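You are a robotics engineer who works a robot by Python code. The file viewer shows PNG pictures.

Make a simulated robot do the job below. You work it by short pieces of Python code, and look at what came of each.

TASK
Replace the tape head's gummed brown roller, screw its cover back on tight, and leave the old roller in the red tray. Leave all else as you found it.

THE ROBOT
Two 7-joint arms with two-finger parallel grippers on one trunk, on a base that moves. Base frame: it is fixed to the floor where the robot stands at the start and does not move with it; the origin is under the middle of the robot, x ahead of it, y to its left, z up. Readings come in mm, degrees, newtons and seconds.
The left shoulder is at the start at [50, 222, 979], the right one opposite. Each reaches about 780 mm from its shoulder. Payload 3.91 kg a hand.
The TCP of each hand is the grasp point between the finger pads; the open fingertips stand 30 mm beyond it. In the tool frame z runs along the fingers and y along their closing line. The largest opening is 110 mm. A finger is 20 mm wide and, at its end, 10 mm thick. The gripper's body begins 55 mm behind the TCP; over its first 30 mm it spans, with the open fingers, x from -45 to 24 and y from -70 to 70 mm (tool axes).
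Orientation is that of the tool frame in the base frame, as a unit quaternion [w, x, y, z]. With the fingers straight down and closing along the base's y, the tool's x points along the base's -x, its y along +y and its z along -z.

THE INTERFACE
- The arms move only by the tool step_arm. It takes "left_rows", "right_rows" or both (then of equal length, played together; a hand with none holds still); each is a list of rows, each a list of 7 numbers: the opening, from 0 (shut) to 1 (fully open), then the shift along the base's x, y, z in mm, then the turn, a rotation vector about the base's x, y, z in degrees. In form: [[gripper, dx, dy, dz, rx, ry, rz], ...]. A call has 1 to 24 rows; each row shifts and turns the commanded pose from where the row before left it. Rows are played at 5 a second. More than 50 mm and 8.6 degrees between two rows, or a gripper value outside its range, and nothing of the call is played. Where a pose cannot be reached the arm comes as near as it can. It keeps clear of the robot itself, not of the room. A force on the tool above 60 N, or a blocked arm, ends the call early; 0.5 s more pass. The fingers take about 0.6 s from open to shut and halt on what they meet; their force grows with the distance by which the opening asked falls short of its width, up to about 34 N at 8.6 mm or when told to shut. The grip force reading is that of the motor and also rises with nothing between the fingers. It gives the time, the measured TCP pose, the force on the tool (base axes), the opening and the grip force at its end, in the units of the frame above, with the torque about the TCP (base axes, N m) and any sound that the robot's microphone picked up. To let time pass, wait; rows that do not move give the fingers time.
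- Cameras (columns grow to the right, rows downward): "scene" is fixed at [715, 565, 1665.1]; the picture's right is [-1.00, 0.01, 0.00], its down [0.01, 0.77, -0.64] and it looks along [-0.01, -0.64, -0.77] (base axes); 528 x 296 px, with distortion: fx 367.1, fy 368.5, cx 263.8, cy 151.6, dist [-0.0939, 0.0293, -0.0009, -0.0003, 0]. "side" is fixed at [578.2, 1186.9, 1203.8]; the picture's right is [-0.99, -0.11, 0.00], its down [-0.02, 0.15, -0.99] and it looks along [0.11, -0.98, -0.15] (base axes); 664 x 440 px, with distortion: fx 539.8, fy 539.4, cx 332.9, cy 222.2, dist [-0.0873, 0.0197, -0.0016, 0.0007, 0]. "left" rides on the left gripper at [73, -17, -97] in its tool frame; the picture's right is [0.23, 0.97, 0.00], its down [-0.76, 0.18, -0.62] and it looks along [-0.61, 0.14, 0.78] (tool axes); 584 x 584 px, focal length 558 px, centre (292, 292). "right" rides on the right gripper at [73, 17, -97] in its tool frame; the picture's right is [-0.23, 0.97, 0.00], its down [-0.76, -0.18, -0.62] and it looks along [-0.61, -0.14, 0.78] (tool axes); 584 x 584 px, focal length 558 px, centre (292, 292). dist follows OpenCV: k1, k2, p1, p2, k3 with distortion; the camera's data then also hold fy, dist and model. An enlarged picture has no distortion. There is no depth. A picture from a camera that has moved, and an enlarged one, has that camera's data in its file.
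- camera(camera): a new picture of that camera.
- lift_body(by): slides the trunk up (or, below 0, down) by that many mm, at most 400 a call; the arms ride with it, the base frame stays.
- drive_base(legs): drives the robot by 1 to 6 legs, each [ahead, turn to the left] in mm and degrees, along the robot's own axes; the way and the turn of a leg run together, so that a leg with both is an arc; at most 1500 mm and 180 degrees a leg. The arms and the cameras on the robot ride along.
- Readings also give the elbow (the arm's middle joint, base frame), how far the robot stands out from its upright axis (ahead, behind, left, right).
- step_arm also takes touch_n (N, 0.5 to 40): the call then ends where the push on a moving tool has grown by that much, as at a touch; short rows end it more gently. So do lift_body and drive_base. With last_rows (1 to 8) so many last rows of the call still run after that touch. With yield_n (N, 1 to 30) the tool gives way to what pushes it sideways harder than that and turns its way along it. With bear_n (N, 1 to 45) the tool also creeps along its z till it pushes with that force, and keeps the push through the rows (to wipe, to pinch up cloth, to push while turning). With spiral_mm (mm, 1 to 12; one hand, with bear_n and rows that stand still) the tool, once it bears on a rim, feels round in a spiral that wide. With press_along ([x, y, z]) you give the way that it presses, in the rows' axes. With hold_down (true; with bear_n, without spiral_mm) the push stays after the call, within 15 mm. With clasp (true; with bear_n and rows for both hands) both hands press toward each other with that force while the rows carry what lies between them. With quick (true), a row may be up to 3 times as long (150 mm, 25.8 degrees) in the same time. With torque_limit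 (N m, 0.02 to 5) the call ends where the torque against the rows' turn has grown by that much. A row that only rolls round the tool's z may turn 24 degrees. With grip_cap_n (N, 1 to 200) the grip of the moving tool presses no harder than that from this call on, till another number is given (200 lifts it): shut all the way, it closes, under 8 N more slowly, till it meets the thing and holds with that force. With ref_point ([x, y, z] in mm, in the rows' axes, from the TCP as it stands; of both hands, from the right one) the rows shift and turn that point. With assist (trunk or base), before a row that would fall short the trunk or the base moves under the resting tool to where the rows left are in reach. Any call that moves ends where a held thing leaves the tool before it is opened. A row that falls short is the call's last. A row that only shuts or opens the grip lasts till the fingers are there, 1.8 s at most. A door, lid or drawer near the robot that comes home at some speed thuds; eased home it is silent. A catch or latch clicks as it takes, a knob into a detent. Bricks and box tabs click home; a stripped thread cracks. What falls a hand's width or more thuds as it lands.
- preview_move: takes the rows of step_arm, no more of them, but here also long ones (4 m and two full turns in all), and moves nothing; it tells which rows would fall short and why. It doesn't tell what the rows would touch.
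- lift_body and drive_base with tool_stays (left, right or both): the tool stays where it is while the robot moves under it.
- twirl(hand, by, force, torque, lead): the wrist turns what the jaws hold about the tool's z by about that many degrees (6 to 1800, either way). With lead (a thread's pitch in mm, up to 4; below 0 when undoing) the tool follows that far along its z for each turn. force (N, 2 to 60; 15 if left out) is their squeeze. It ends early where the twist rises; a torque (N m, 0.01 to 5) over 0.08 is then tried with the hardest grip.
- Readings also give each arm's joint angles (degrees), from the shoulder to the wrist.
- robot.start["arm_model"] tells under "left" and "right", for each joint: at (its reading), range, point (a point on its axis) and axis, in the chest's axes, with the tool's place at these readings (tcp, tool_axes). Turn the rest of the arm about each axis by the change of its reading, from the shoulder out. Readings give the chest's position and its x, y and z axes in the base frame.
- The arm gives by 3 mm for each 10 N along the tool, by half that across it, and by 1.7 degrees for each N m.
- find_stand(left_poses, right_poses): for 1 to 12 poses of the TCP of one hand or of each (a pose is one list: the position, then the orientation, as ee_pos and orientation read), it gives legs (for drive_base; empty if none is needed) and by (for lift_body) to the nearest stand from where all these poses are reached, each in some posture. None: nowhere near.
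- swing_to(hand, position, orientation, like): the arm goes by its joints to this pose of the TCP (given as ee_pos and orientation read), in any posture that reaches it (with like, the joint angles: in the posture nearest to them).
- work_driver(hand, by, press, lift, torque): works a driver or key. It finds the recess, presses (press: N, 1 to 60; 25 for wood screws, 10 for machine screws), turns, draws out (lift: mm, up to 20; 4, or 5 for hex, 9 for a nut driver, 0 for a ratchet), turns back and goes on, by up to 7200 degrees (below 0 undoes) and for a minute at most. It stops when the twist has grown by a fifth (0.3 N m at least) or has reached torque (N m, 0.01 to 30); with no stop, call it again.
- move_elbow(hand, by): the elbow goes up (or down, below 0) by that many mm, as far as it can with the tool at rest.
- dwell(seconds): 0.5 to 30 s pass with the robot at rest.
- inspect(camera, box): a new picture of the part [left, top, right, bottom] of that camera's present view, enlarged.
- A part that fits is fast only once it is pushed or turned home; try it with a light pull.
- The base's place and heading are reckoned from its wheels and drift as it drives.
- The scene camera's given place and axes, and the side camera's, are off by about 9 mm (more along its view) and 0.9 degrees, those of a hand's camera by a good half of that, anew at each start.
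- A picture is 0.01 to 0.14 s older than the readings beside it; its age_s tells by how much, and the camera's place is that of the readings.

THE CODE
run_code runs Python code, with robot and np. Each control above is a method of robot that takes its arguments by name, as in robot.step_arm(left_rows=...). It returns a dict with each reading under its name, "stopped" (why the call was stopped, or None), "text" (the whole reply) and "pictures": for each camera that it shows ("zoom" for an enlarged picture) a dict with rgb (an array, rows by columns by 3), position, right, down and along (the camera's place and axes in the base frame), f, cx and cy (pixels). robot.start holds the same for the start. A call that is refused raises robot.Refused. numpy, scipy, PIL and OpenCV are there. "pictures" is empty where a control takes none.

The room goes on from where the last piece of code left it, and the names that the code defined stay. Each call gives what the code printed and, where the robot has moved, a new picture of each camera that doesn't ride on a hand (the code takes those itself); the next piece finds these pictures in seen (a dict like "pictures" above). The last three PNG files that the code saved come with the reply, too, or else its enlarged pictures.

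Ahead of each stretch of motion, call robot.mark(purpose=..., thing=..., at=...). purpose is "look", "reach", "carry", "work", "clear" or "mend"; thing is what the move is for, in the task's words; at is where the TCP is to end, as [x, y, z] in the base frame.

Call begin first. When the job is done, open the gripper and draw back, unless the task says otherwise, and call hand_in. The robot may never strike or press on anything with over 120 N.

Request:
begin()

```text
The code runs in /workdir/runs/start0.
clock: 0.0
left_ee_pos: [367.0, 167.7, 1048.7]
left_orientation: [0.001, 0.0, 1.0, 0.0]
left_force: [0.5, -0.4, 0.0]
left_moment: [0.01, 0.0, 0.01]
left_gripper_width: 109.8
left_gripper_force: 0.1
left_joint angles: [121.2, 40.0, -79.2, 98.3, -59.2, 115.2, -112.3]
left_elbow: [253.1, 396.8, 1104.6]
right_ee_pos: [312.3, -140.0, 1045.4]
right_orientation: [0.001, 0.0, 1.0, 0.001]
right_force: [0.3, 0.3, 0.7]
right_moment: [-0.02, 0.02, 0.03]
right_gripper_width: 109.9
right_gripper_force: 0.1
right_joint angles: [118.3, 38.2, -70.2, 108.5, -53.8, 115.2, -97.3]
right_elbow: [262.4, -392.2, 1100.8]
trunk travel left (down, up): [-221.0, 261.0]
robot x, y, heading: [1.0, -0.7, 0.1]
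stands out: [412.0, 293.0, 465.0, 458.0]
chest position: [0.3, 1.3, 979.3]
chest axes: [[1.0, 0.0, 0.0], [0.0, 1.0, 0.0], [0.0, 0.0, 1.0]]
at 0 s; pictures: scene, side
```

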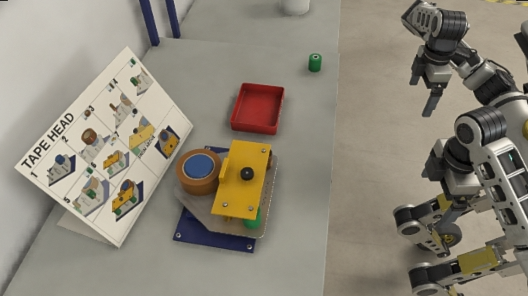

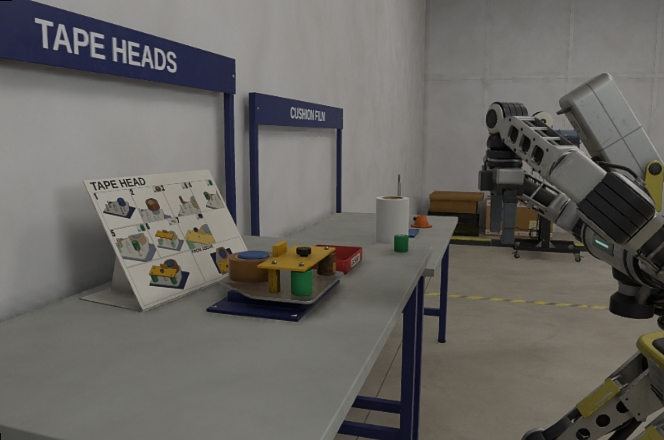

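```python
from PIL import Image
def save(p,name):
    Image.fromarray(np.asarray(p['rgb']).astype(np.uint8)).save(name)
def zoom(cam,box,name):
    r=robot.inspect(camera=cam,box=box); p=r['pictures']['zoom']; save(p,name); return p
z1=zoom('scene',[10,40,200,250],'a.png')
z2=zoom('scene',[165,130,295,260],'b.png')
z3=zoom('side',[200,220,370,330],'c.png')
print(z1['rgb'].shape,{k:v for k,v in z1.items() if k!='rgb'})
print(robot.start.keys()); print(robot.start['arm_model'])
```

```text
(296, 528, 3) {'position': array([ 715. ,  565. , 1665.1]), 'right': array([-0.9999,  0.0139,  0.    ]), 'down': array([ 0.0107,  0.7712, -0.6365]), 'along': array([-0.0088, -0.6364, -0.7713]), 'f': 495.8, 'cx': 382.7, 'cy': 157.0, 'age_s': 0.035}
dict_keys(['stopped', 'text', 'clock', 'left_ee_pos', 'left_orientation', 'left_force', 'left_moment', 'left_gripper_width', 'left_gripper_force', 'left_joint angles', 'left_elbow', 'right_ee_pos', 'right_orientation', 'right_force', 'right_moment', 'right_gripper_width', 'right_gripper_force', 'right_joint angles', 'right_elbow', 'trunk travel left (down, up)', 'robot x, y, heading', 'stands out', 'chest position', 'chest axes', 'pictures', 'arm_model'])
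{'left': {'at': [121.24, 39.97, -79.16, 98.27, -59.24, 115.16, -112.26], 'range': [[-66.0, 170.0], [-23.0, 147.0], [-147.0, 147.0], [2.0, 144.0], [-164.0, 164.0], [-115.0, 115.0], [-172.0, 172.0]], 'point': [[50.0, 157.8, 0.0], [50.0, 222.2, 0.0], [108.5, 279.6, 35.5], [253.8, 398.4, 128.0], [299.7, 331.8, 176.5], [366.9, 167.8, 259.9], [367.0, 167.8, 204.9]], 'axis': [[0.0, -1.0, 0.0], [-0.5186, 0.0, 0.855], [-0.6553, -0.6424, -0.3974], [0.6126, -0.1442, -0.7771], [-0.3431, 0.8372, -0.4258], [0.9252, 0.3796, 0.0007], [-0.0009, 0.0004, 1.0]], 'slides': [False, False, False, False, False, False, False], 'tcp': [367.1, 167.7, 69.9], 'tool_axes': [[-1.0, -0.0008, -0.0009], [-0.0008, 1.0, -0.0004], [0.0009, -0.0004, -1.0]]}, 'right': {'at': [118.26, 38.22, -70.18, 108.47, -53.76, 115.16, -97.27], 'range': [[-66.0, 170.0], [-23.0, 147.0], [-147.0, 147.0], [2.0, 144.0], [-164.0, 164.0], [-115.0, 115.0], [-172.0, 172.0]], 'point': [[50.0, -157.8, 0.0], [50.0, -222.2, 0.0], [111.8, -277.5, 33.2], [263.0, -391.6, 122.2], [288.9, -316.0, 172.2], [311.4, -140.3, 255.8], [311.4, -140.2, 200.8]], 'axis': [[0.0, -1.0, 0.0], [0.4735, 0.0, -0.8808], [0.692, -0.6187, 0.372], [-0.6302, -0.2663, 0.7293], [0.1148, 0.897, 0.4268], [-0.9919, 0.127, -0.0001], [0.0003, 0.0017, -1.0]], 'slides': [False, False, False, False, False, False, False], 'tcp': [311.5, -140.0, 65.8], 'tool_axes': [[-1.0, 0.0005, -0.0003], [0.0005, 1.0, 0.0017], [0.0003, 0.0017, -1.0]]}}
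at 0 s; pictures: a.png, b.png, c.png
```

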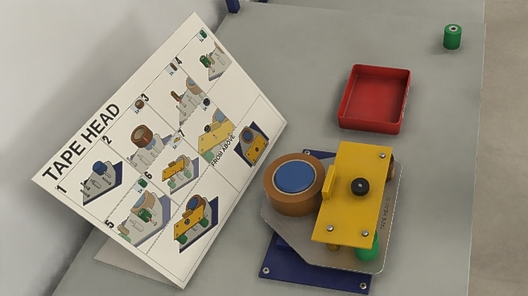

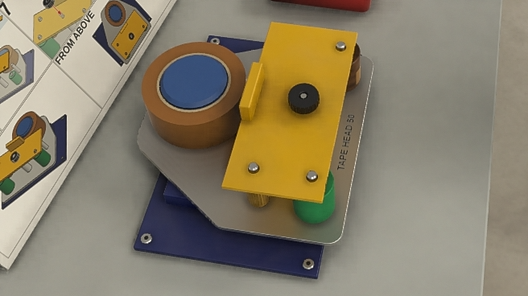

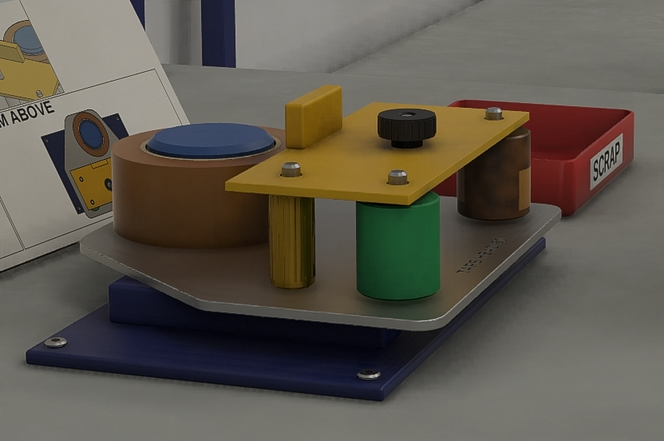

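```python
z1=zoom('side',[80,165,190,240],'a.png')
z2=zoom('side',[150,165,260,240],'b.png')
z3=zoom('side',[105,220,235,305],'c.png')
```

```text
at 0 s; pictures: a.png, b.png, c.png
```

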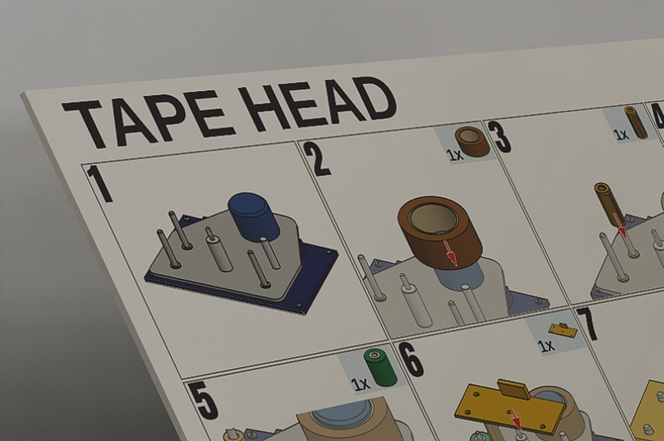

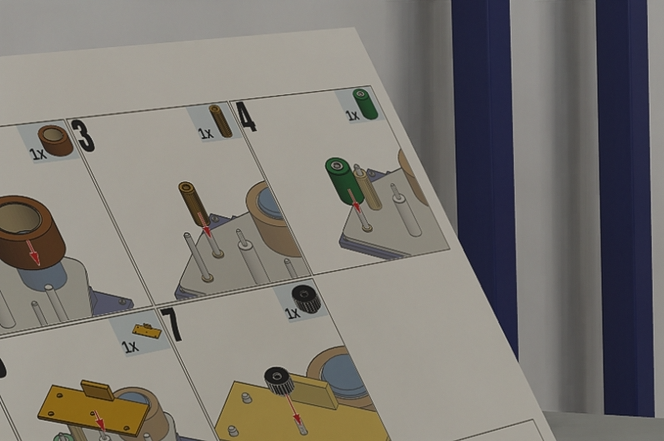

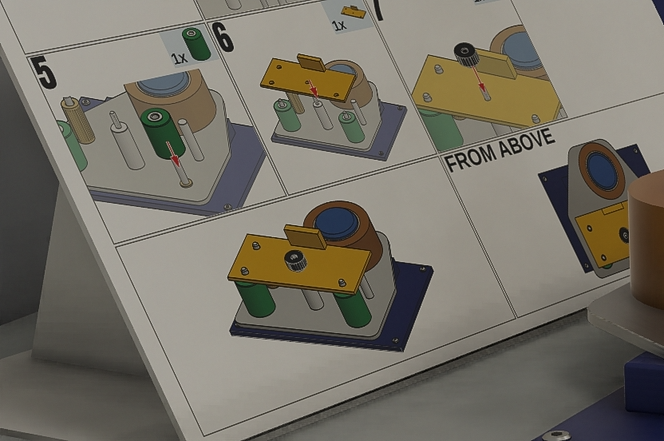

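```python
z1=zoom('scene',[20,110,130,190],'a.png')
z2=zoom('scene',[85,55,195,145],'b.png')
z3=zoom('scene',[60,140,170,230],'c.png')
```

```text
at 0 s; pictures: a.png, b.png, c.png
```

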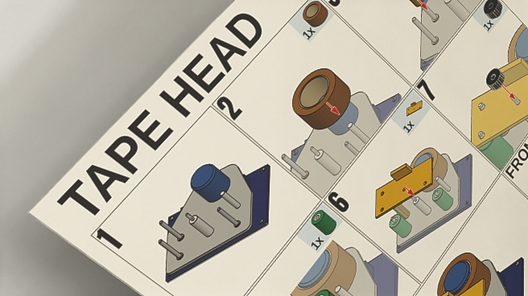

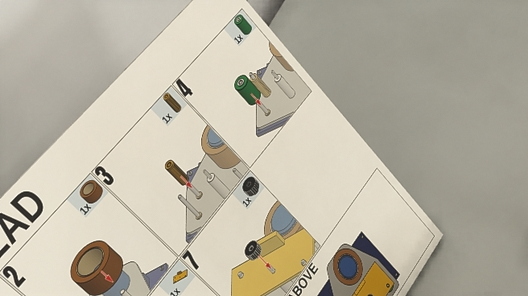

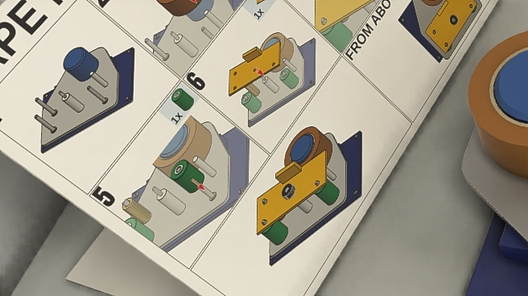

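```python
import cv2
def ray(p,u,v):
    if 'dist' in p and p['dist'] is not None:
        K=np.array([[p['f'],0,p['cx']],[0,p.get('fy',p['f']),p['cy']],[0,0,1.]])
        x,y=cv2.undistortPoints(np.array([[[u,v]]],float),K,np.array(p['dist'],float))[0,0]
    else:
        x=(u-p['cx'])/p['f']; y=(v-p['cy'])/p['f']
    d=np.array(p['along'])+x*np.array(p['right'])+y*np.array(p['down'])
    return np.array(p['position'],float), d/np.linalg.norm(d)
def tri(*rays):
    A=np.zeros((3,3));b=np.zeros(3)
    for o,d in rays:
        M=np.eye(3)-np.outer(d,d);A+=M;b+=M@o
    X=np.linalg.solve(A,b)
    return X,[float(np.linalg.norm((np.eye(3)-np.outer(d,d))@(X-o))) for o,d in rays]
def onz(p,u,v,z):
    o,d=ray(p,u,v);return o+d*(z-o[2])/d[2]
def proj(p,X):
    q=np.array(X,float)-np.array(p['position']);z=q@p['along']
    return np.array([p['cx']+p['f']*(q@p['right'])/z,p['cy']+p['f']*(q@p['down'])/z])
np.set_printoptions(precision=2,suppress=True)
def big(p,name,s=2):
    im=Image.fromarray(np.asarray(p['rgb']).astype(np.uint8)); im.resize((im.width*s,im.height*s),Image.LANCZOS).save(name)
A1=zoom('scene',[195,135,295,230],'a.png'); big(A1,'a.png')
B1=zoom('side',[245,230,350,300],'b.png'); big(B1,'b.png')
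print({k:v for k,v in A1.items() if k!='rgb'});print({k:v for k,v in B1.items() if k!='rgb'})
print({k:v for k,v in robot.start['pictures']['scene'].items() if k!='rgb'})
```

```text
{'position': array([ 715. ,  565. , 1665.1]), 'right': array([-1.  ,  0.01,  0.  ]), 'down': array([ 0.01,  0.77, -0.64]), 'along': array([-0.01, -0.64, -0.77]), 'f': 1140.8, 'cx': 322.8, 'cy': 51.5, 'age_s': 0.035}
{'position': array([ 578.2, 1186.9, 1203.8]), 'right': array([-0.99, -0.11,  0.  ]), 'down': array([-0.02,  0.15, -0.99]), 'along': array([ 0.11, -0.98, -0.15]), 'f': 3374.3, 'cx': 554.6, 'cy': -48.9, 'age_s': 0.037}
{'position': array([ 715. ,  565. , 1665.1]), 'right': array([-1.  ,  0.01,  0.  ]), 'down': array([ 0.01,  0.77, -0.64]), 'along': array([-0.01, -0.64, -0.77]), 'f': 367.1, 'cx': 263.8, 'cy': 151.6, 'fy': 368.5, 'dist': array([-0.09,  0.03, -0.  , -0.  ,  0.  ]), 'model': 'radial', 'age_s': 0.035}
at 0 s; pictures: a.png, b.png
```

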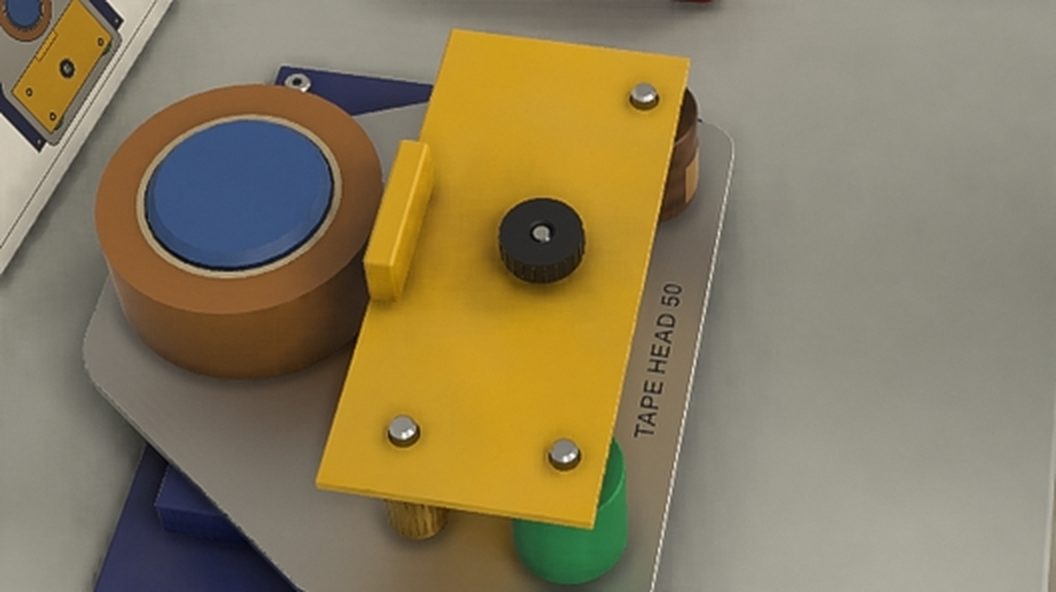

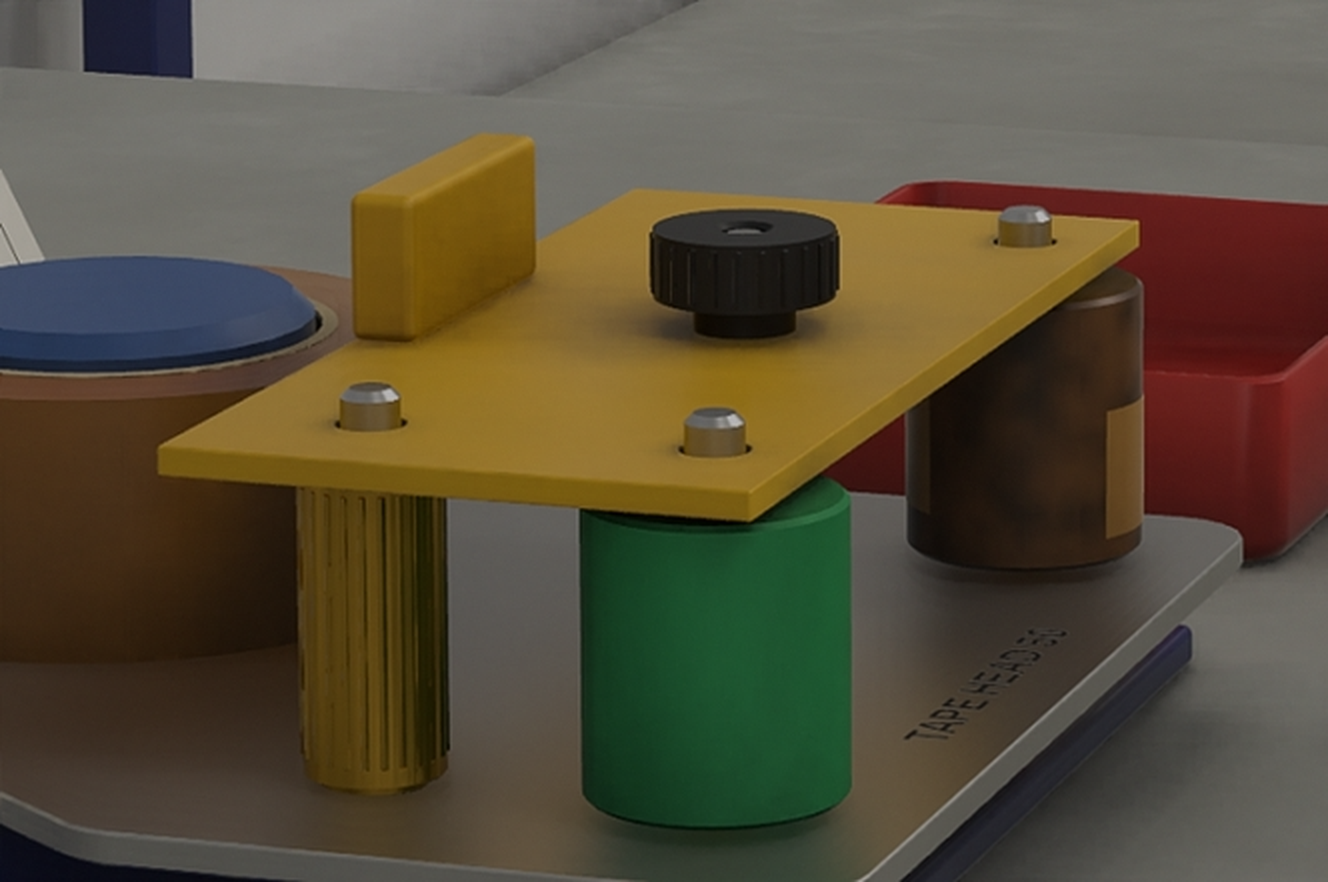

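```python
def r2(p,u,v,s=2): return ray(p,(u+.5)/s-.5,(v+.5)/s-.5)
pts={'nut':((541,230),(745,227)),'pinBrown':((644,92),(1025,210)),'pinGreen':((564,450),(715,414)),'pinBrass':((403,426),(370,388)),
'cFarL':((452,29),(633,189)),'cFarR':((690,58),(1139,220)),'cNearR':((594,523),(750,492)),'cNearL':((317,483),(159,446)),
'tabNear':((378,262),(382,196)),'tabFar':((416,142),(507,135))}
P={}
for k,(a,b) in pts.items():
    P[k],e=tri(r2(A1,*a),r2(B1,*b));print(k,P[k],np.round(e,1))
A2=zoom('scene',[225,45,335,140],'a.png'); big(A2,'a.png')
B2=zoom('side',[310,215,420,285],'b.png'); big(B2,'b.png')
B3=zoom('side',[330,200,664,440],'c.png')
```

```text
nut [756.64  54.02 968.53] [9.2 9.2]
pinBrown [716.97 -22.59 957.3 ] [9.5 9.5]
pinGreen [747.29 142.59 956.25] [9. 9.]
pinBrass [805.64 131.91 956.21] [9.2 9.2]
cFarL [796.86 -63.06 950.99] [9.9 9.9]
cFarR [698.01 -45.36 951.41] [9.7 9.7]
cNearR [737.01 168.87 950.24] [9.3 9.3]
cNearL [835.82 151.49 950.17] [9.3 9.3]
tabNear [816.26  73.42 976.11] [9.1 9.1]
tabFar [805.4   17.14 976.4 ] [9.5 9.5]
at 0 s; pictures: a.png, b.png, c.png
```

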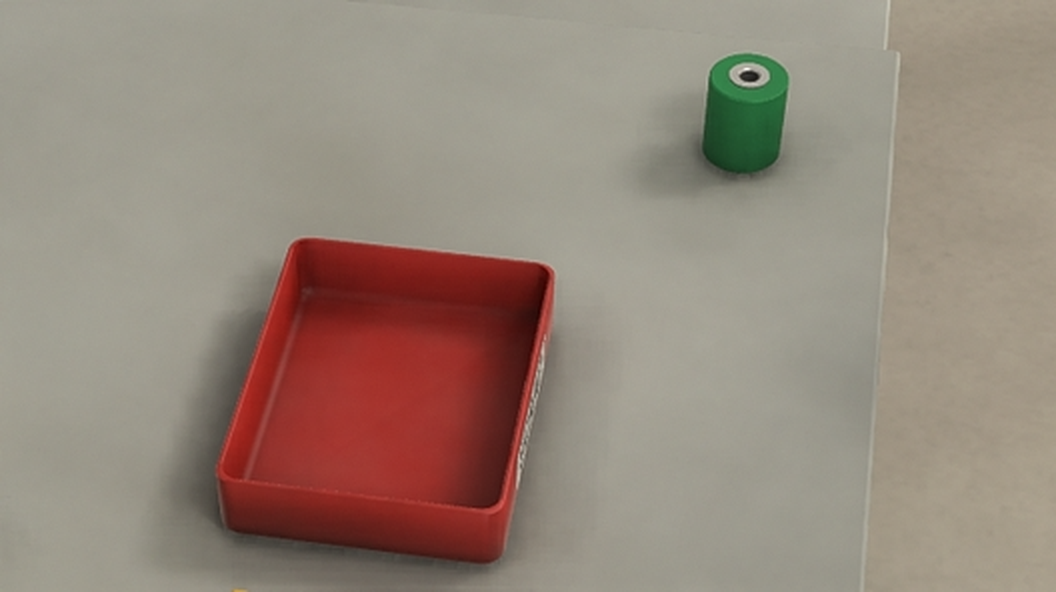

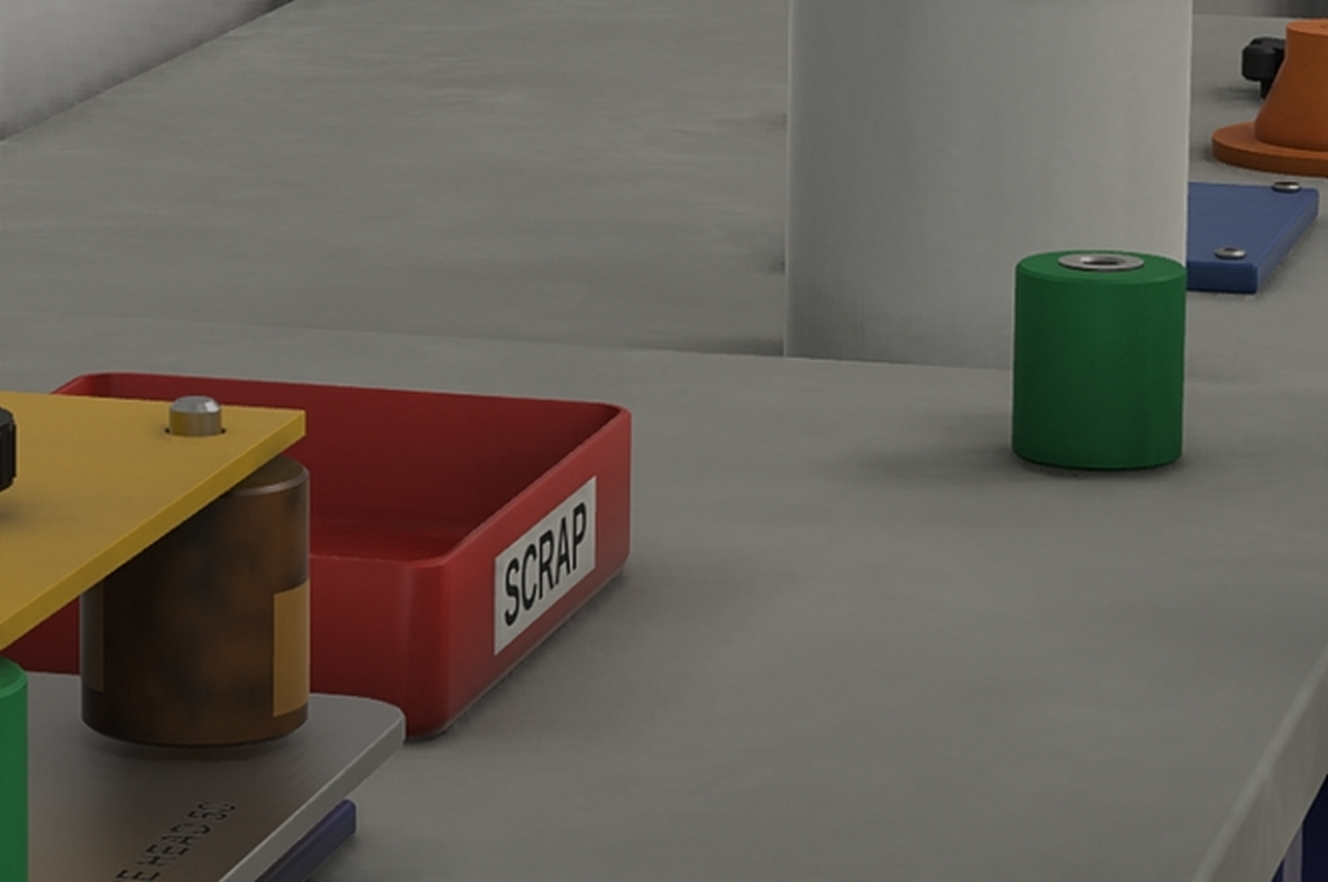

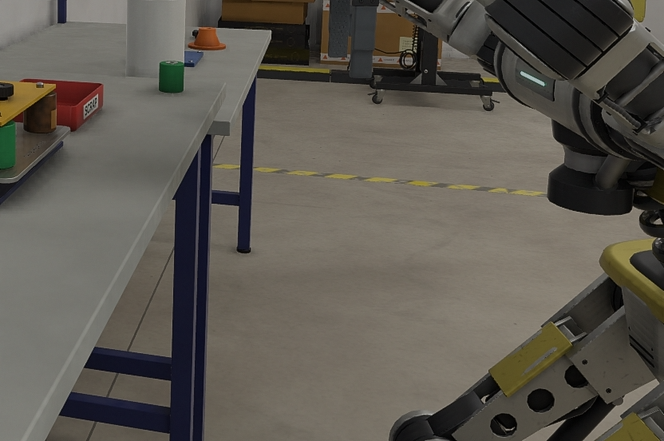

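```python
pts={'spareTop':((749,76),(1101,262)),'trayFarR':((551,267),(622,408)),'trayFarL':((295,240),(100,375)),'trayNearR':((499,508),(432,562))}
for k,(a,b) in pts.items():
    P[k],e=tri(r2(A2,*a),r2(B2,*b));print(k,P[k],np.round(e,1))
S0=robot.start['pictures']['scene']
for uv in [(338,53),(331,170),(323,295),(120,247),(194,125),(174,241),(253,253)]:
    print(uv,onz(S0,*uv,865))
L0=robot.camera(camera='left')['pictures']['left'];R0=robot.camera(camera='right')['pictures']['right']
save(L0,'a.png');save(R0,'b.png')
print({k:v for k,v in L0.items() if k!='rgb'})
A3=zoom('scene',[370,0,528,296],'c.png');big(A3,'c.png')
```

```text
spareTop [ 535.55 -470.27  908.84] [11.6 11.6]
trayFarR [ 650.3  -329.    896.01] [11.6 11.6]
trayFarL [ 780.35 -354.09  895.1 ] [9.9 9.9]
trayNearR [ 681.89 -160.67  895.67] [10.8 10.8]
(338, 53) [ 426.81 -558.95  865.  ]
(331, 170) [523.78 -27.87 865.  ]
(323, 295) [583.13 308.05 865.  ]
(120, 247) [1050.27  192.03  865.  ]
(194, 125) [ 914.94 -201.65  865.  ]
(174, 241) [923.03 176.38 865.  ]
(253, 253) [735.08 208.   865.  ]
{'position': array([ 295.5,  150.2, 1146.9]), 'right': array([-0.23,  0.97, -0.  ]), 'down': array([0.76, 0.18, 0.62]), 'along': array([ 0.61,  0.14, -0.78]), 'f': 558.3, 'cx': 292.0, 'cy': 292.0, 'age_s': 0.025}
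at 0 s; pictures: a.png, b.png, c.png
```

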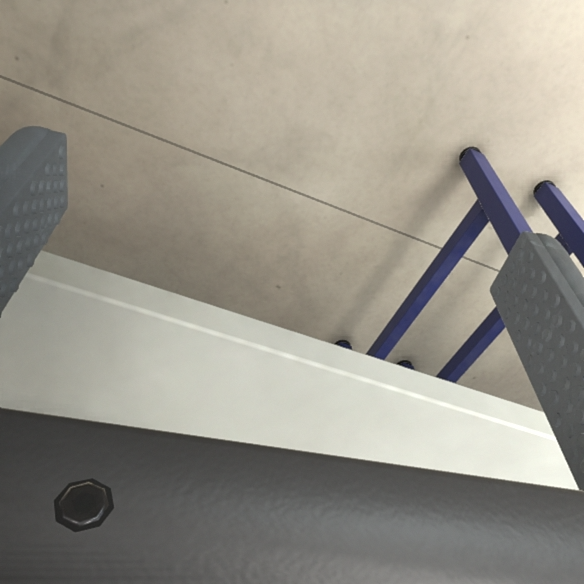

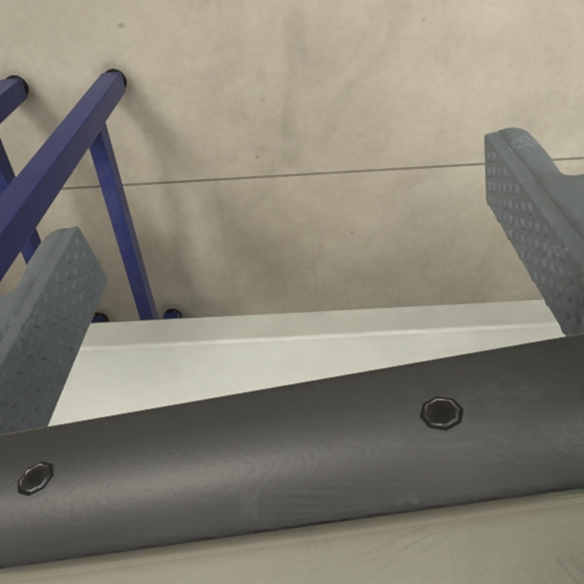

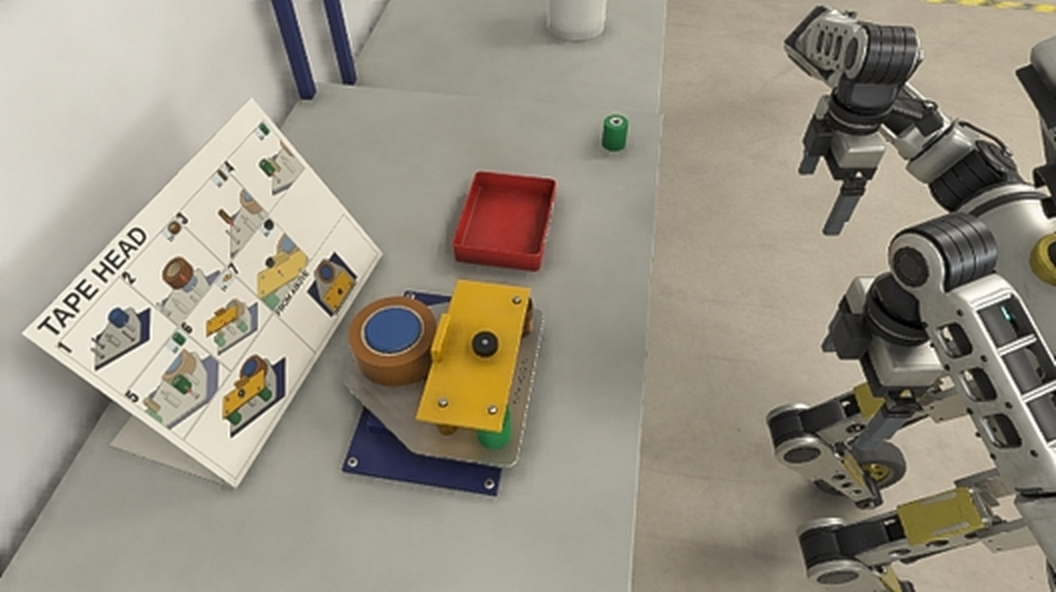

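```python
from scipy.spatial.transform import Rotation as Rot
def Rdown(yaw):  # yaw 0 = start orientation
    return Rot.from_euler('z',yaw,degrees=True)*Rot.from_matrix(np.diag([-1.,1,-1]))
def q_of(R):
    x,y,z,w=R.as_quat();return [float(w),float(x),float(y),float(z)]
def R_of(q): return Rot.from_quat([q[1],q[2],q[3],q[0]])
def pose(p,yaw): return [float(a) for a in p]+q_of(Rdown(yaw))
r=robot.find_stand(left_poses=[pose([811,45,985],80),pose([811,45,1030],80),pose([780,330,1030],80)],
 right_poses=[pose([757,54,985],0),pose([757,54,1050],0),pose([717,-23,945],-10),pose([717,-23,1040],-10),pose([731,-257,905],-10),pose([535,-470,900],-10),pose([535,-470,1030],-10),pose([620,-100,898],0)])
print(r['text'])
Sd=robot.start['pictures']['side']
for uv in [(610,305),(638,340),(592,245),(560,430),(575,100)]:
    o,d=ray(Sd,*uv)
    print(uv,[o+d*(y-o[1])/d[1] for y in (0,100,200)])
B3=zoom('side',[450,60,664,440],'c.png');big(B3,'c.png')
```

```text
legs: [[375.0, 0.0]]
by: 100.0
(610, 305) [array([ 89.63,   0.  , 840.61]), array([130.8 , 100.  , 871.21]), array([171.96, 200.  , 901.81])]
(638, 340) [array([ 19.55,   0.  , 759.95]), array([ 66.62, 100.  , 797.34]), array([113.69, 200.  , 834.74])]
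(592, 245) [array([140.28,   0.  , 975.72]), array([177.18, 100.  , 994.94]), array([ 214.08,  200.  , 1014.16])]
(560, 430) [array([174.52,   0.  , 533.21]), array([208.53, 100.  , 589.71]), array([242.54, 200.  , 646.21])]
(575, 100) [array([ 196.38,    0.  , 1285.33]), array([ 228.55,  100.  , 1278.46]), array([ 260.72,  200.  , 1271.59])]
at 0 s; pictures: scene, side, c.png
```

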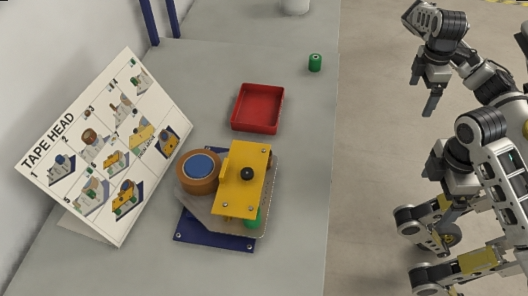

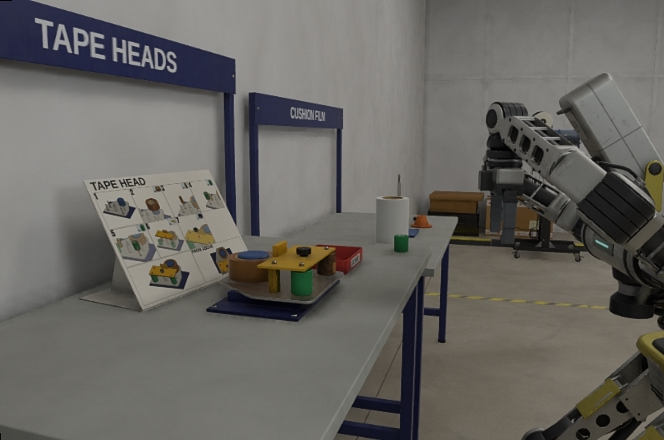

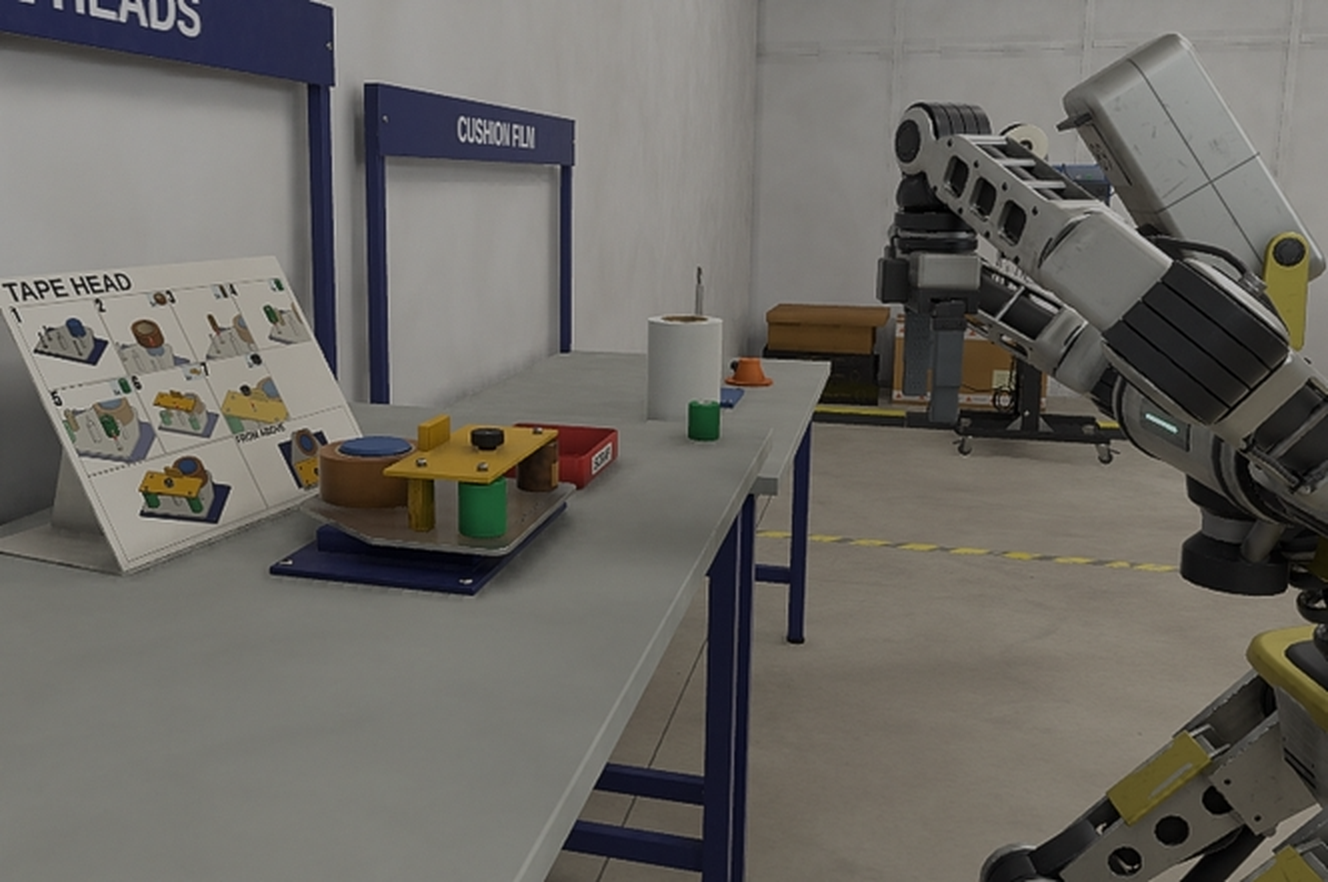

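```python
from scipy.optimize import least_squares
AM=robot.start['arm_model']
def fk(h,q):
    m=AM[h];R=np.eye(3);t=np.zeros(3);el=None
    for i in range(7):
        a=np.array(m['axis'][i]);p=np.array(m['point'][i])
        if i==3: el=R@p+t
        Ri=Rot.from_rotvec(a/np.linalg.norm(a)*np.radians(q[i]-m['at'][i])).as_matrix()
        t=R@(p-Ri@p)+t;R=R@Ri
    return R@np.array(m['tcp'])+t,R@np.array(m['tool_axes']).T,el
def ik(h,p,R,chest,hd,q0=None):
    Rc=Rot.from_euler('z',hd,degrees=True)
    pl=Rc.inv().apply(np.array(p,float)-chest);Rl=Rc.inv()*R
    rg=np.array(AM[h]['range']);q0=np.clip(AM[h]['at'] if q0 is None else q0,rg[:,0]+1,rg[:,1]-1)
    mid=rg.mean(1);hw=(rg[:,1]-rg[:,0])/2
    def f(q):
        a,b,_=fk(h,q);return np.r_[a-pl,np.degrees((Rot.from_matrix(b)*Rl.inv()).as_rotvec())*3,0.5*((q-mid)/hw)**3]
    s=least_squares(f,q0,bounds=(rg[:,0],rg[:,1]))
    return s.x,np.linalg.norm(s.fun[:6]),Rc.apply(fk(h,s.x)[2])+chest
for chest,hd in [((320,0,1150),0),((340,-30,1150),-10),((340,0,1180),0)]:
    print(chest,hd)
    for h,p,y in [('left',[811,45,985],80),('left',[811,45,1030],80),('left',[780,330,1030],80),('right',[757,54,985],0),('right',[757,54,1050],0),('right',[717,-23,945],-10),('right',[717,-23,1040],-10),('right',[731,-257,905],-10),('right',[535,-470,900],-10),('right',[535,-470,1030],-10),('right',[620,-100,898],0)]:
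        q,e,el=ik(h,p,Rdown(y),np.array(chest,float),hd);print(' ',h,p,y,np.round(q),round(e,1),np.round(el))
```

```text
(320, 0, 1150) 0
  left [811, 45, 985] 80 [ 102.   16. -102.   79.  -77.   83.  -39.] 0.0 [ 656.  287. 1204.]
  left [811, 45, 1030] 80 [ 108.   16. -103.   78.  -72.   86.  -40.] 0.0 [ 649.  284. 1234.]
  left [780, 330, 1030] 80 [ 108.   60. -102.   94.  -81.   94.  -67.] 0.0 [ 528.  470. 1199.]
  right [757, 54, 985] 0 [ 102.    3. -100.   79.  -77.   83. -105.] 0.0 [ 663. -217. 1206.]
  right [757, 54, 1050] 0 [ 110.    2. -100.   77.  -68.   86. -108.] 0.0 [ 651. -214. 1250.]
  right [717, -23, 945] -10 [  99.   19. -103.  102.  -84.   79.  -89.] 0.0 [ 655. -300. 1189.]
  right [717, -23, 1040] -10 [ 113.   19. -101.  100.  -70.   83.  -92.] 0.0 [ 638. -299. 1257.]
  right [731, -257, 905] -10 [  86.   59.  -96.  110.  -95.   82. -118.] 0.0 [ 539. -468. 1137.]
  right [535, -470, 900] -10 [  43.  118.  -72.  126.  -87.   57. -160.] 0.0 [ 292. -494. 1244.]
  right [535, -470, 1030] -10 [  63.  122.  -59.  125.  -74.   88. -164.] 0.0 [ 247. -483. 1225.]
  right [620, -100, 898] 0 [  91.   36. -105.  130.  -99.   79.  -86.] 0.0 [ 622. -382. 1147.]
(340, -30, 1150) -10
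  left [811, 45, 985] 80 [ 103.   39. -102.  100.  -81.   84.  -30.] 0.0 [ 693.  307. 1201.]
  left [811, 45, 1030] 80 [ 110.   38. -103.   99.  -75.   87.  -32.] 0.0 [ 686.  305. 1230.]
  left [780, 330, 1030] 80 [ 98.  84. -85. 105. -86. 102. -68.] 0.0 [ 530.  460. 1159.]
  right [757, 54, 985] 0 [ 100.  -15.  -97.   66.  -78.   85. -110.] 0.0 [ 642. -210. 1194.]
  right [757, 54, 1050] 0 [ 109.  -16.  -96.   63.  -69.   89. -112.] 0.0 [ 630. -205. 1240.]
  right [717, -23, 945] -10 [  98.    2. -101.   92.  -82.   79.  -91.] 0.0 [ 644. -297. 1187.]
  right [717, -23, 1040] -10 [112.   2. -98.  90. -68.  83. -95.] 0.0 [ 626. -295. 1259.]
  right [731, -257, 905] -10 [  90.   41. -101.  106.  -93.   80. -115.] 0.0 [ 552. -478. 1147.]
  right [535, -470, 900] -10 [  14.  109.  -40.  129.  -90.   60. -150.] 0.0 [ 295. -538. 1235.]
  right [535, -470, 1030] -10 [  38.  113.  -33.  129.  -72.   84. -155.] 0.0 [ 252. -524. 1242.]
  right [620, -100, 898] 0 [  93.   18. -106.  122.  -96.   76.  -85.] 0.0 [ 623. -380. 1160.]
(340, 0, 1180) 0
  left [811, 45, 985] 80 [  98.   18. -102.   86.  -81.   81.  -34.] 0.0 [ 676.  297. 1217.]
  left [811, 45, 1030] 80 [ 105.   18. -103.   85.  -75.   83.  -35.] 0.0 [ 671.  296. 1248.]
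  left [780, 330, 1030] 80 [103.  64. -99. 100. -84.  92. -64.] 0.0 [ 534.  481. 1210.]
  right [757, 54, 985] 0 [  98.    4. -101.   85.  -81.   81. -100.] 0.0 [ 686. -222. 1219.]
  right [757, 54, 1050] 0 [ 107.    4. -100.   84.  -72.   84. -103.] 0.0 [ 676. -222. 1266.]
  right [717, -23, 945] -10 [  94.   19. -103.  106.  -89.   77.  -84.] 0.0 [ 677. -302. 1197.]
  right [717, -23, 1040] -10 [ 109.   20. -101.  106.  -74.   81.  -87.] 0.0 [ 662. -304. 1270.]
  right [731, -257, 905] -10 [  80.   61.  -94.  114. -100.   80. -116.] 0.0 [ 548. -473. 1150.]
  right [535, -470, 900] -10 [  31.  119.  -73.  126.  -90.   45. -158.] 0.0 [ 330. -492. 1292.]
  right [535, -470, 1030] -10 [  67.  125.  -69.  129.  -78.   84. -165.] 0.0 [ 248. -475. 1248.]
  right [620, -100, 898] 0 [  84.   36. -106.  132. -107.   79.  -82.] 0.0 [ 640. -381. 1149.]
at 0 s; pictures: none, as the robot has not moved
```

```python
robot.mark(purpose='reach',thing='tape head',at=[642,-140,1195])
r=robot.lift_body(by=150);print(r['stopped'])
r=robot.drive_base(legs=[[330,0]]);print(r['text'])
last=r
views=[]
def shot(h,name=None,s=2):
    p=robot.camera(camera=h)['pictures'][h]
    p['tcp']=np.array(last[h+'_ee_pos']);p['R']=R_of(last[h+'_orientation']);p['hand']=h
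    views.append(p)
    if name: big(p,name,s)
    return p
L1=shot('left','a.png');R1=shot('right','b.png')
```

```text
None
clock: 4.9
left_ee_pos: [690.4, 167.1, 1198.7]
left_orientation: [-0.001, -0.001, 1.0, 0.0]
left_force: [0.3, -0.5, 0.1]
left_moment: [0.03, 0.02, 0.0]
left_gripper_width: 109.8
left_gripper_force: 0.0
left_joint angles: [121.2, 40.0, -79.2, 98.3, -59.3, 115.1, -112.3]
left_elbow: [578.2, 398.0, 1258.1]
right_ee_pos: [636.0, -139.6, 1194.8]
right_orientation: [0.001, -0.001, 1.0, 0.001]
right_force: [0.0, 0.0, 0.6]
right_moment: [0.01, 0.02, -0.02]
right_gripper_width: 109.9
right_gripper_force: 0.0
right_joint angles: [118.1, 38.2, -70.1, 108.6, -53.8, 115.2, -97.2]
right_elbow: [586.6, -392.0, 1251.8]
trunk travel left (down, up): [-372.0, 111.0]
robot x, y, heading: [324.7, 1.4, 0.1]
stands out: [412.0, 293.0, 465.0, 458.0]
chest position: [324.0, -0.1, 1129.6]
chest axes: [[1.0, 0.0023, -0.0004], [-0.0023, 1.0, 0.0], [0.0004, 0.0, 1.0]]
at 5 s; pictures: scene, side, a.png, b.png
```

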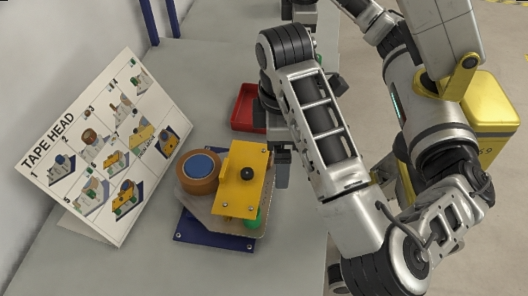

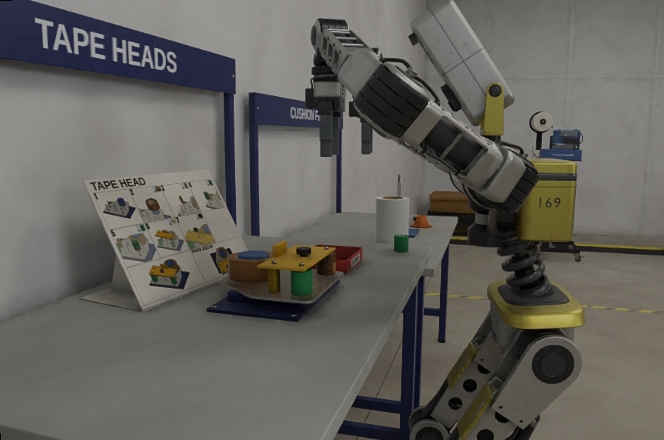

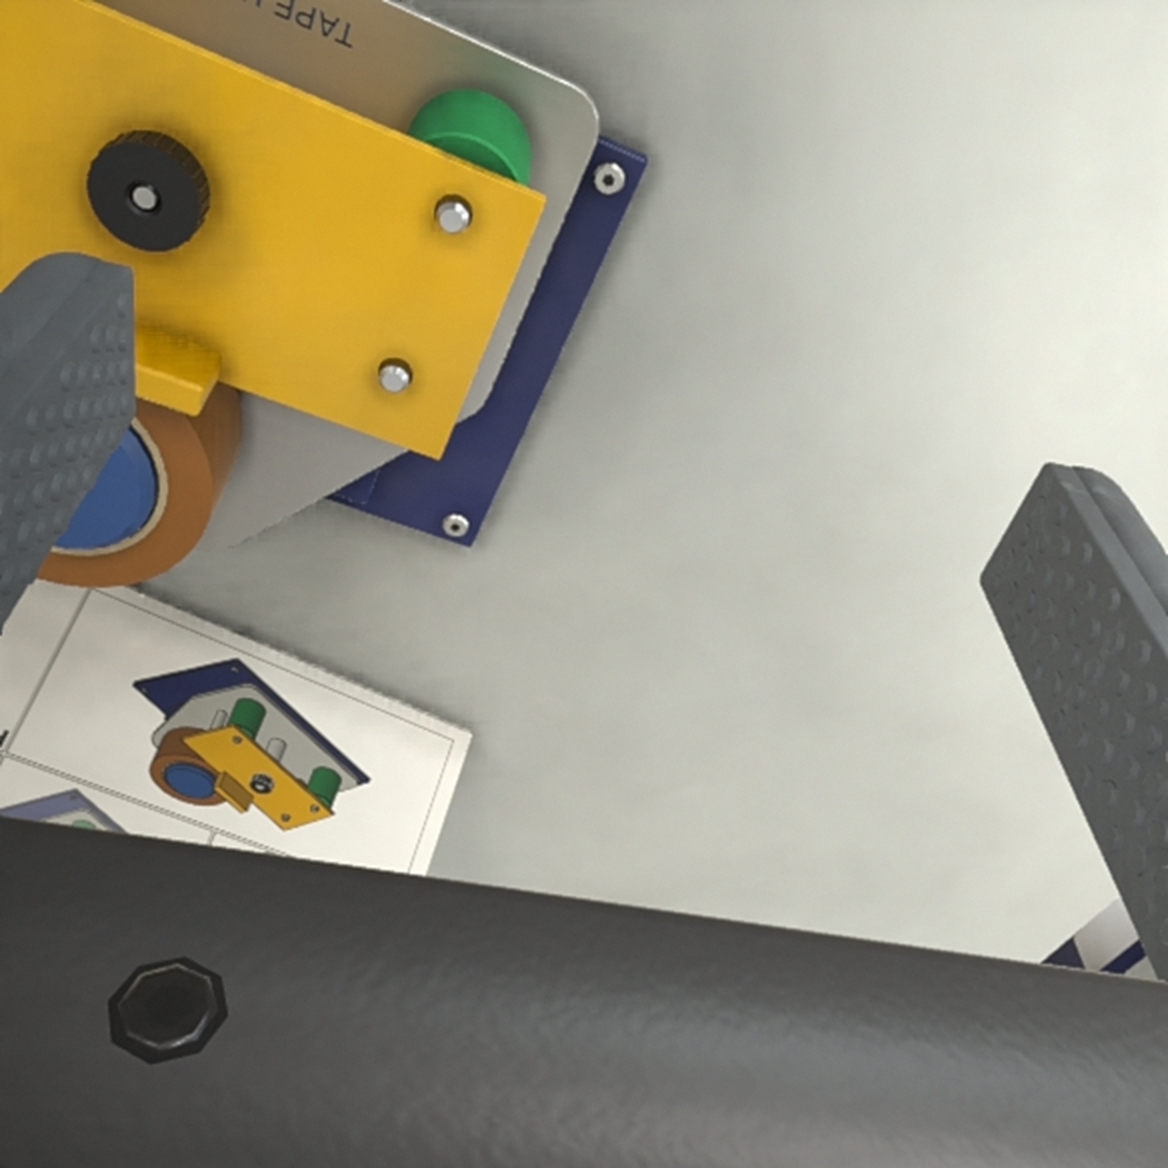

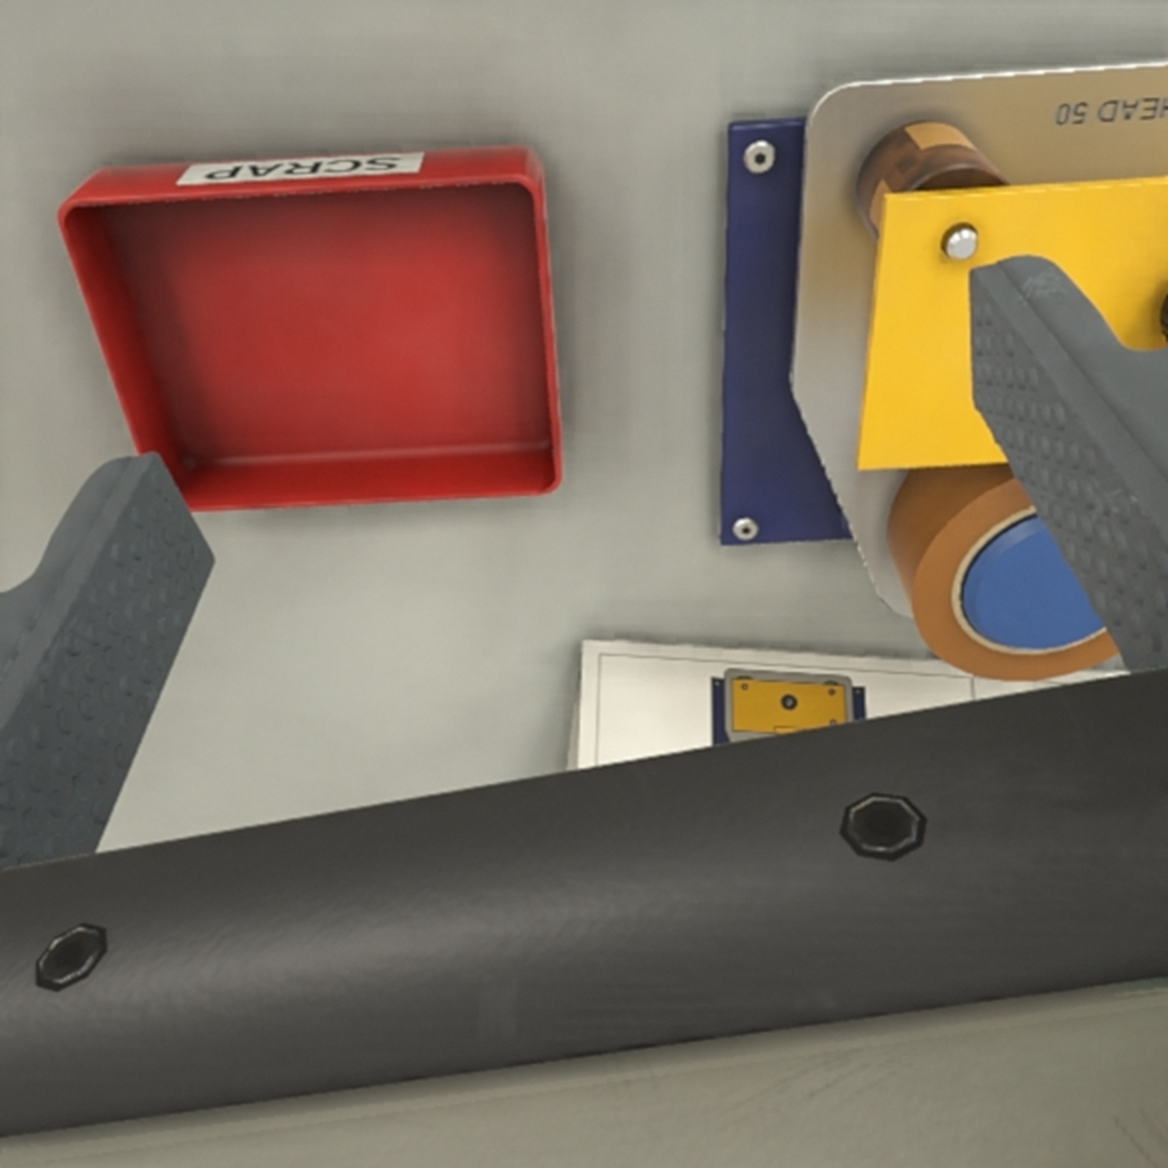

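```python
from PIL import ImageDraw
def zm(cam,u,v,w,hh=None):
    hh=hh or w
    W,H={'scene':(528,296),'side':(664,440)}.get(cam,(584,584))
    l=int(min(max(u-w/2,0),W-w));t=int(min(max(v-hh/2,0),H-hh))
    p=robot.inspect(camera=cam,box=[l,t,l+w,t+hh])['pictures']['zoom'];p['hand']=cam
    if cam in('left','right'):
        p['tcp']=np.array(last[cam+'_ee_pos']);p['R']=R_of(last[cam+'_orientation'])
    return p
def mont(ps,name,cols=2):
    h,w=ps[0]['rgb'].shape[:2];rows=(len(ps)+cols-1)//cols
    im=Image.new('RGB',(w*cols,h*rows))
    for i,p in enumerate(ps): im.paste(Image.fromarray(np.asarray(p['rgb']).astype(np.uint8)),(w*(i%cols),h*(i//cols)))
    im.save(name)
for p in (L0,R0): pass
for p in (L1,R1):
    Ri=p['R'].inv()
    print(Ri.apply(p['position']-p['tcp']),[np.round(Ri.apply(p[k]),4).tolist() for k in('right','down','along')],p['f'])
    for sy in(-1,1):
        for sx in (-1,1): print(sx,sy,proj(p,p['tcp']+p['R'].apply([10*sx,55*sy,30]))*2)
for k in P: print(k,proj(L1,P[k])*2,proj(R1,P[k])*2)
FZ=[zm('left',50,165,100),zm('left',520,265,100),zm('right',80,255,100),zm('right',505,165,100)]
mont(FZ,'a.png')
print([(p['f'],p['cx'],p['cy']) for p in FZ])
```

```text
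[ 72.83 -15.65 -97.65] [[0.2282, 0.9736, 0.001], [-0.7602, 0.1789, -0.6245], [-0.6082, 0.1418, 0.781]] 558.3
-1 -1 [142.92 400.12]
1 -1 [140.87 254.93]
-1 1 [932.81 555.28]
1 1 [995.94 438.15]
[ 72.48  15.54 -96.31] [[-0.2255, 0.9743, 0.0014], [-0.7621, -0.1756, -0.6232], [-0.6069, -0.1416, 0.782]] 558.3
-1 -1 [232.88 559.51]
1 -1 [169.48 441.46]
-1 1 [1030.07  406.31]
1 1 [1032.94  260.05]
nut [151.99 186.97] [1286.14  307.25]
pinBrown [-128.73  -37.16] [1021.56  225.32]
pinGreen [460.13 210.1 ] [1583.22  199.73]
pinBrass [400.77 369.35] [1492.02  376.17]
cFarL [-216.52  206.75] [896.33 457.4 ]
cFarR [-221.99 -144.19] [938.7  174.42]
cNearR [551.18 190.45] [1677.5   139.12]
cNearL [446.03 446.09] [1518.26  431.65]
tabNear [207.61 389.72] [1330.63  467.85]
tabFar [ 22.19 322.32] [1157.39  473.49]
spareTop [-3392.56 -2241.92] [-580.3  -90.5]
trayFarR [-1421.39  -731.7 ] [ 67.45 170.05]
trayFarL [-1151.9   -129.83] [169.33 485.56]
trayNearR [-570.11 -349.14] [557.3  149.48]
[(3260.5, 1705.3, 1033.7), (3260.5, -1039.5, 449.7), (3260.5, 1530.1, 508.1), (3260.5, -951.9, 1033.7)]
at 5 s; pictures: a.png
```

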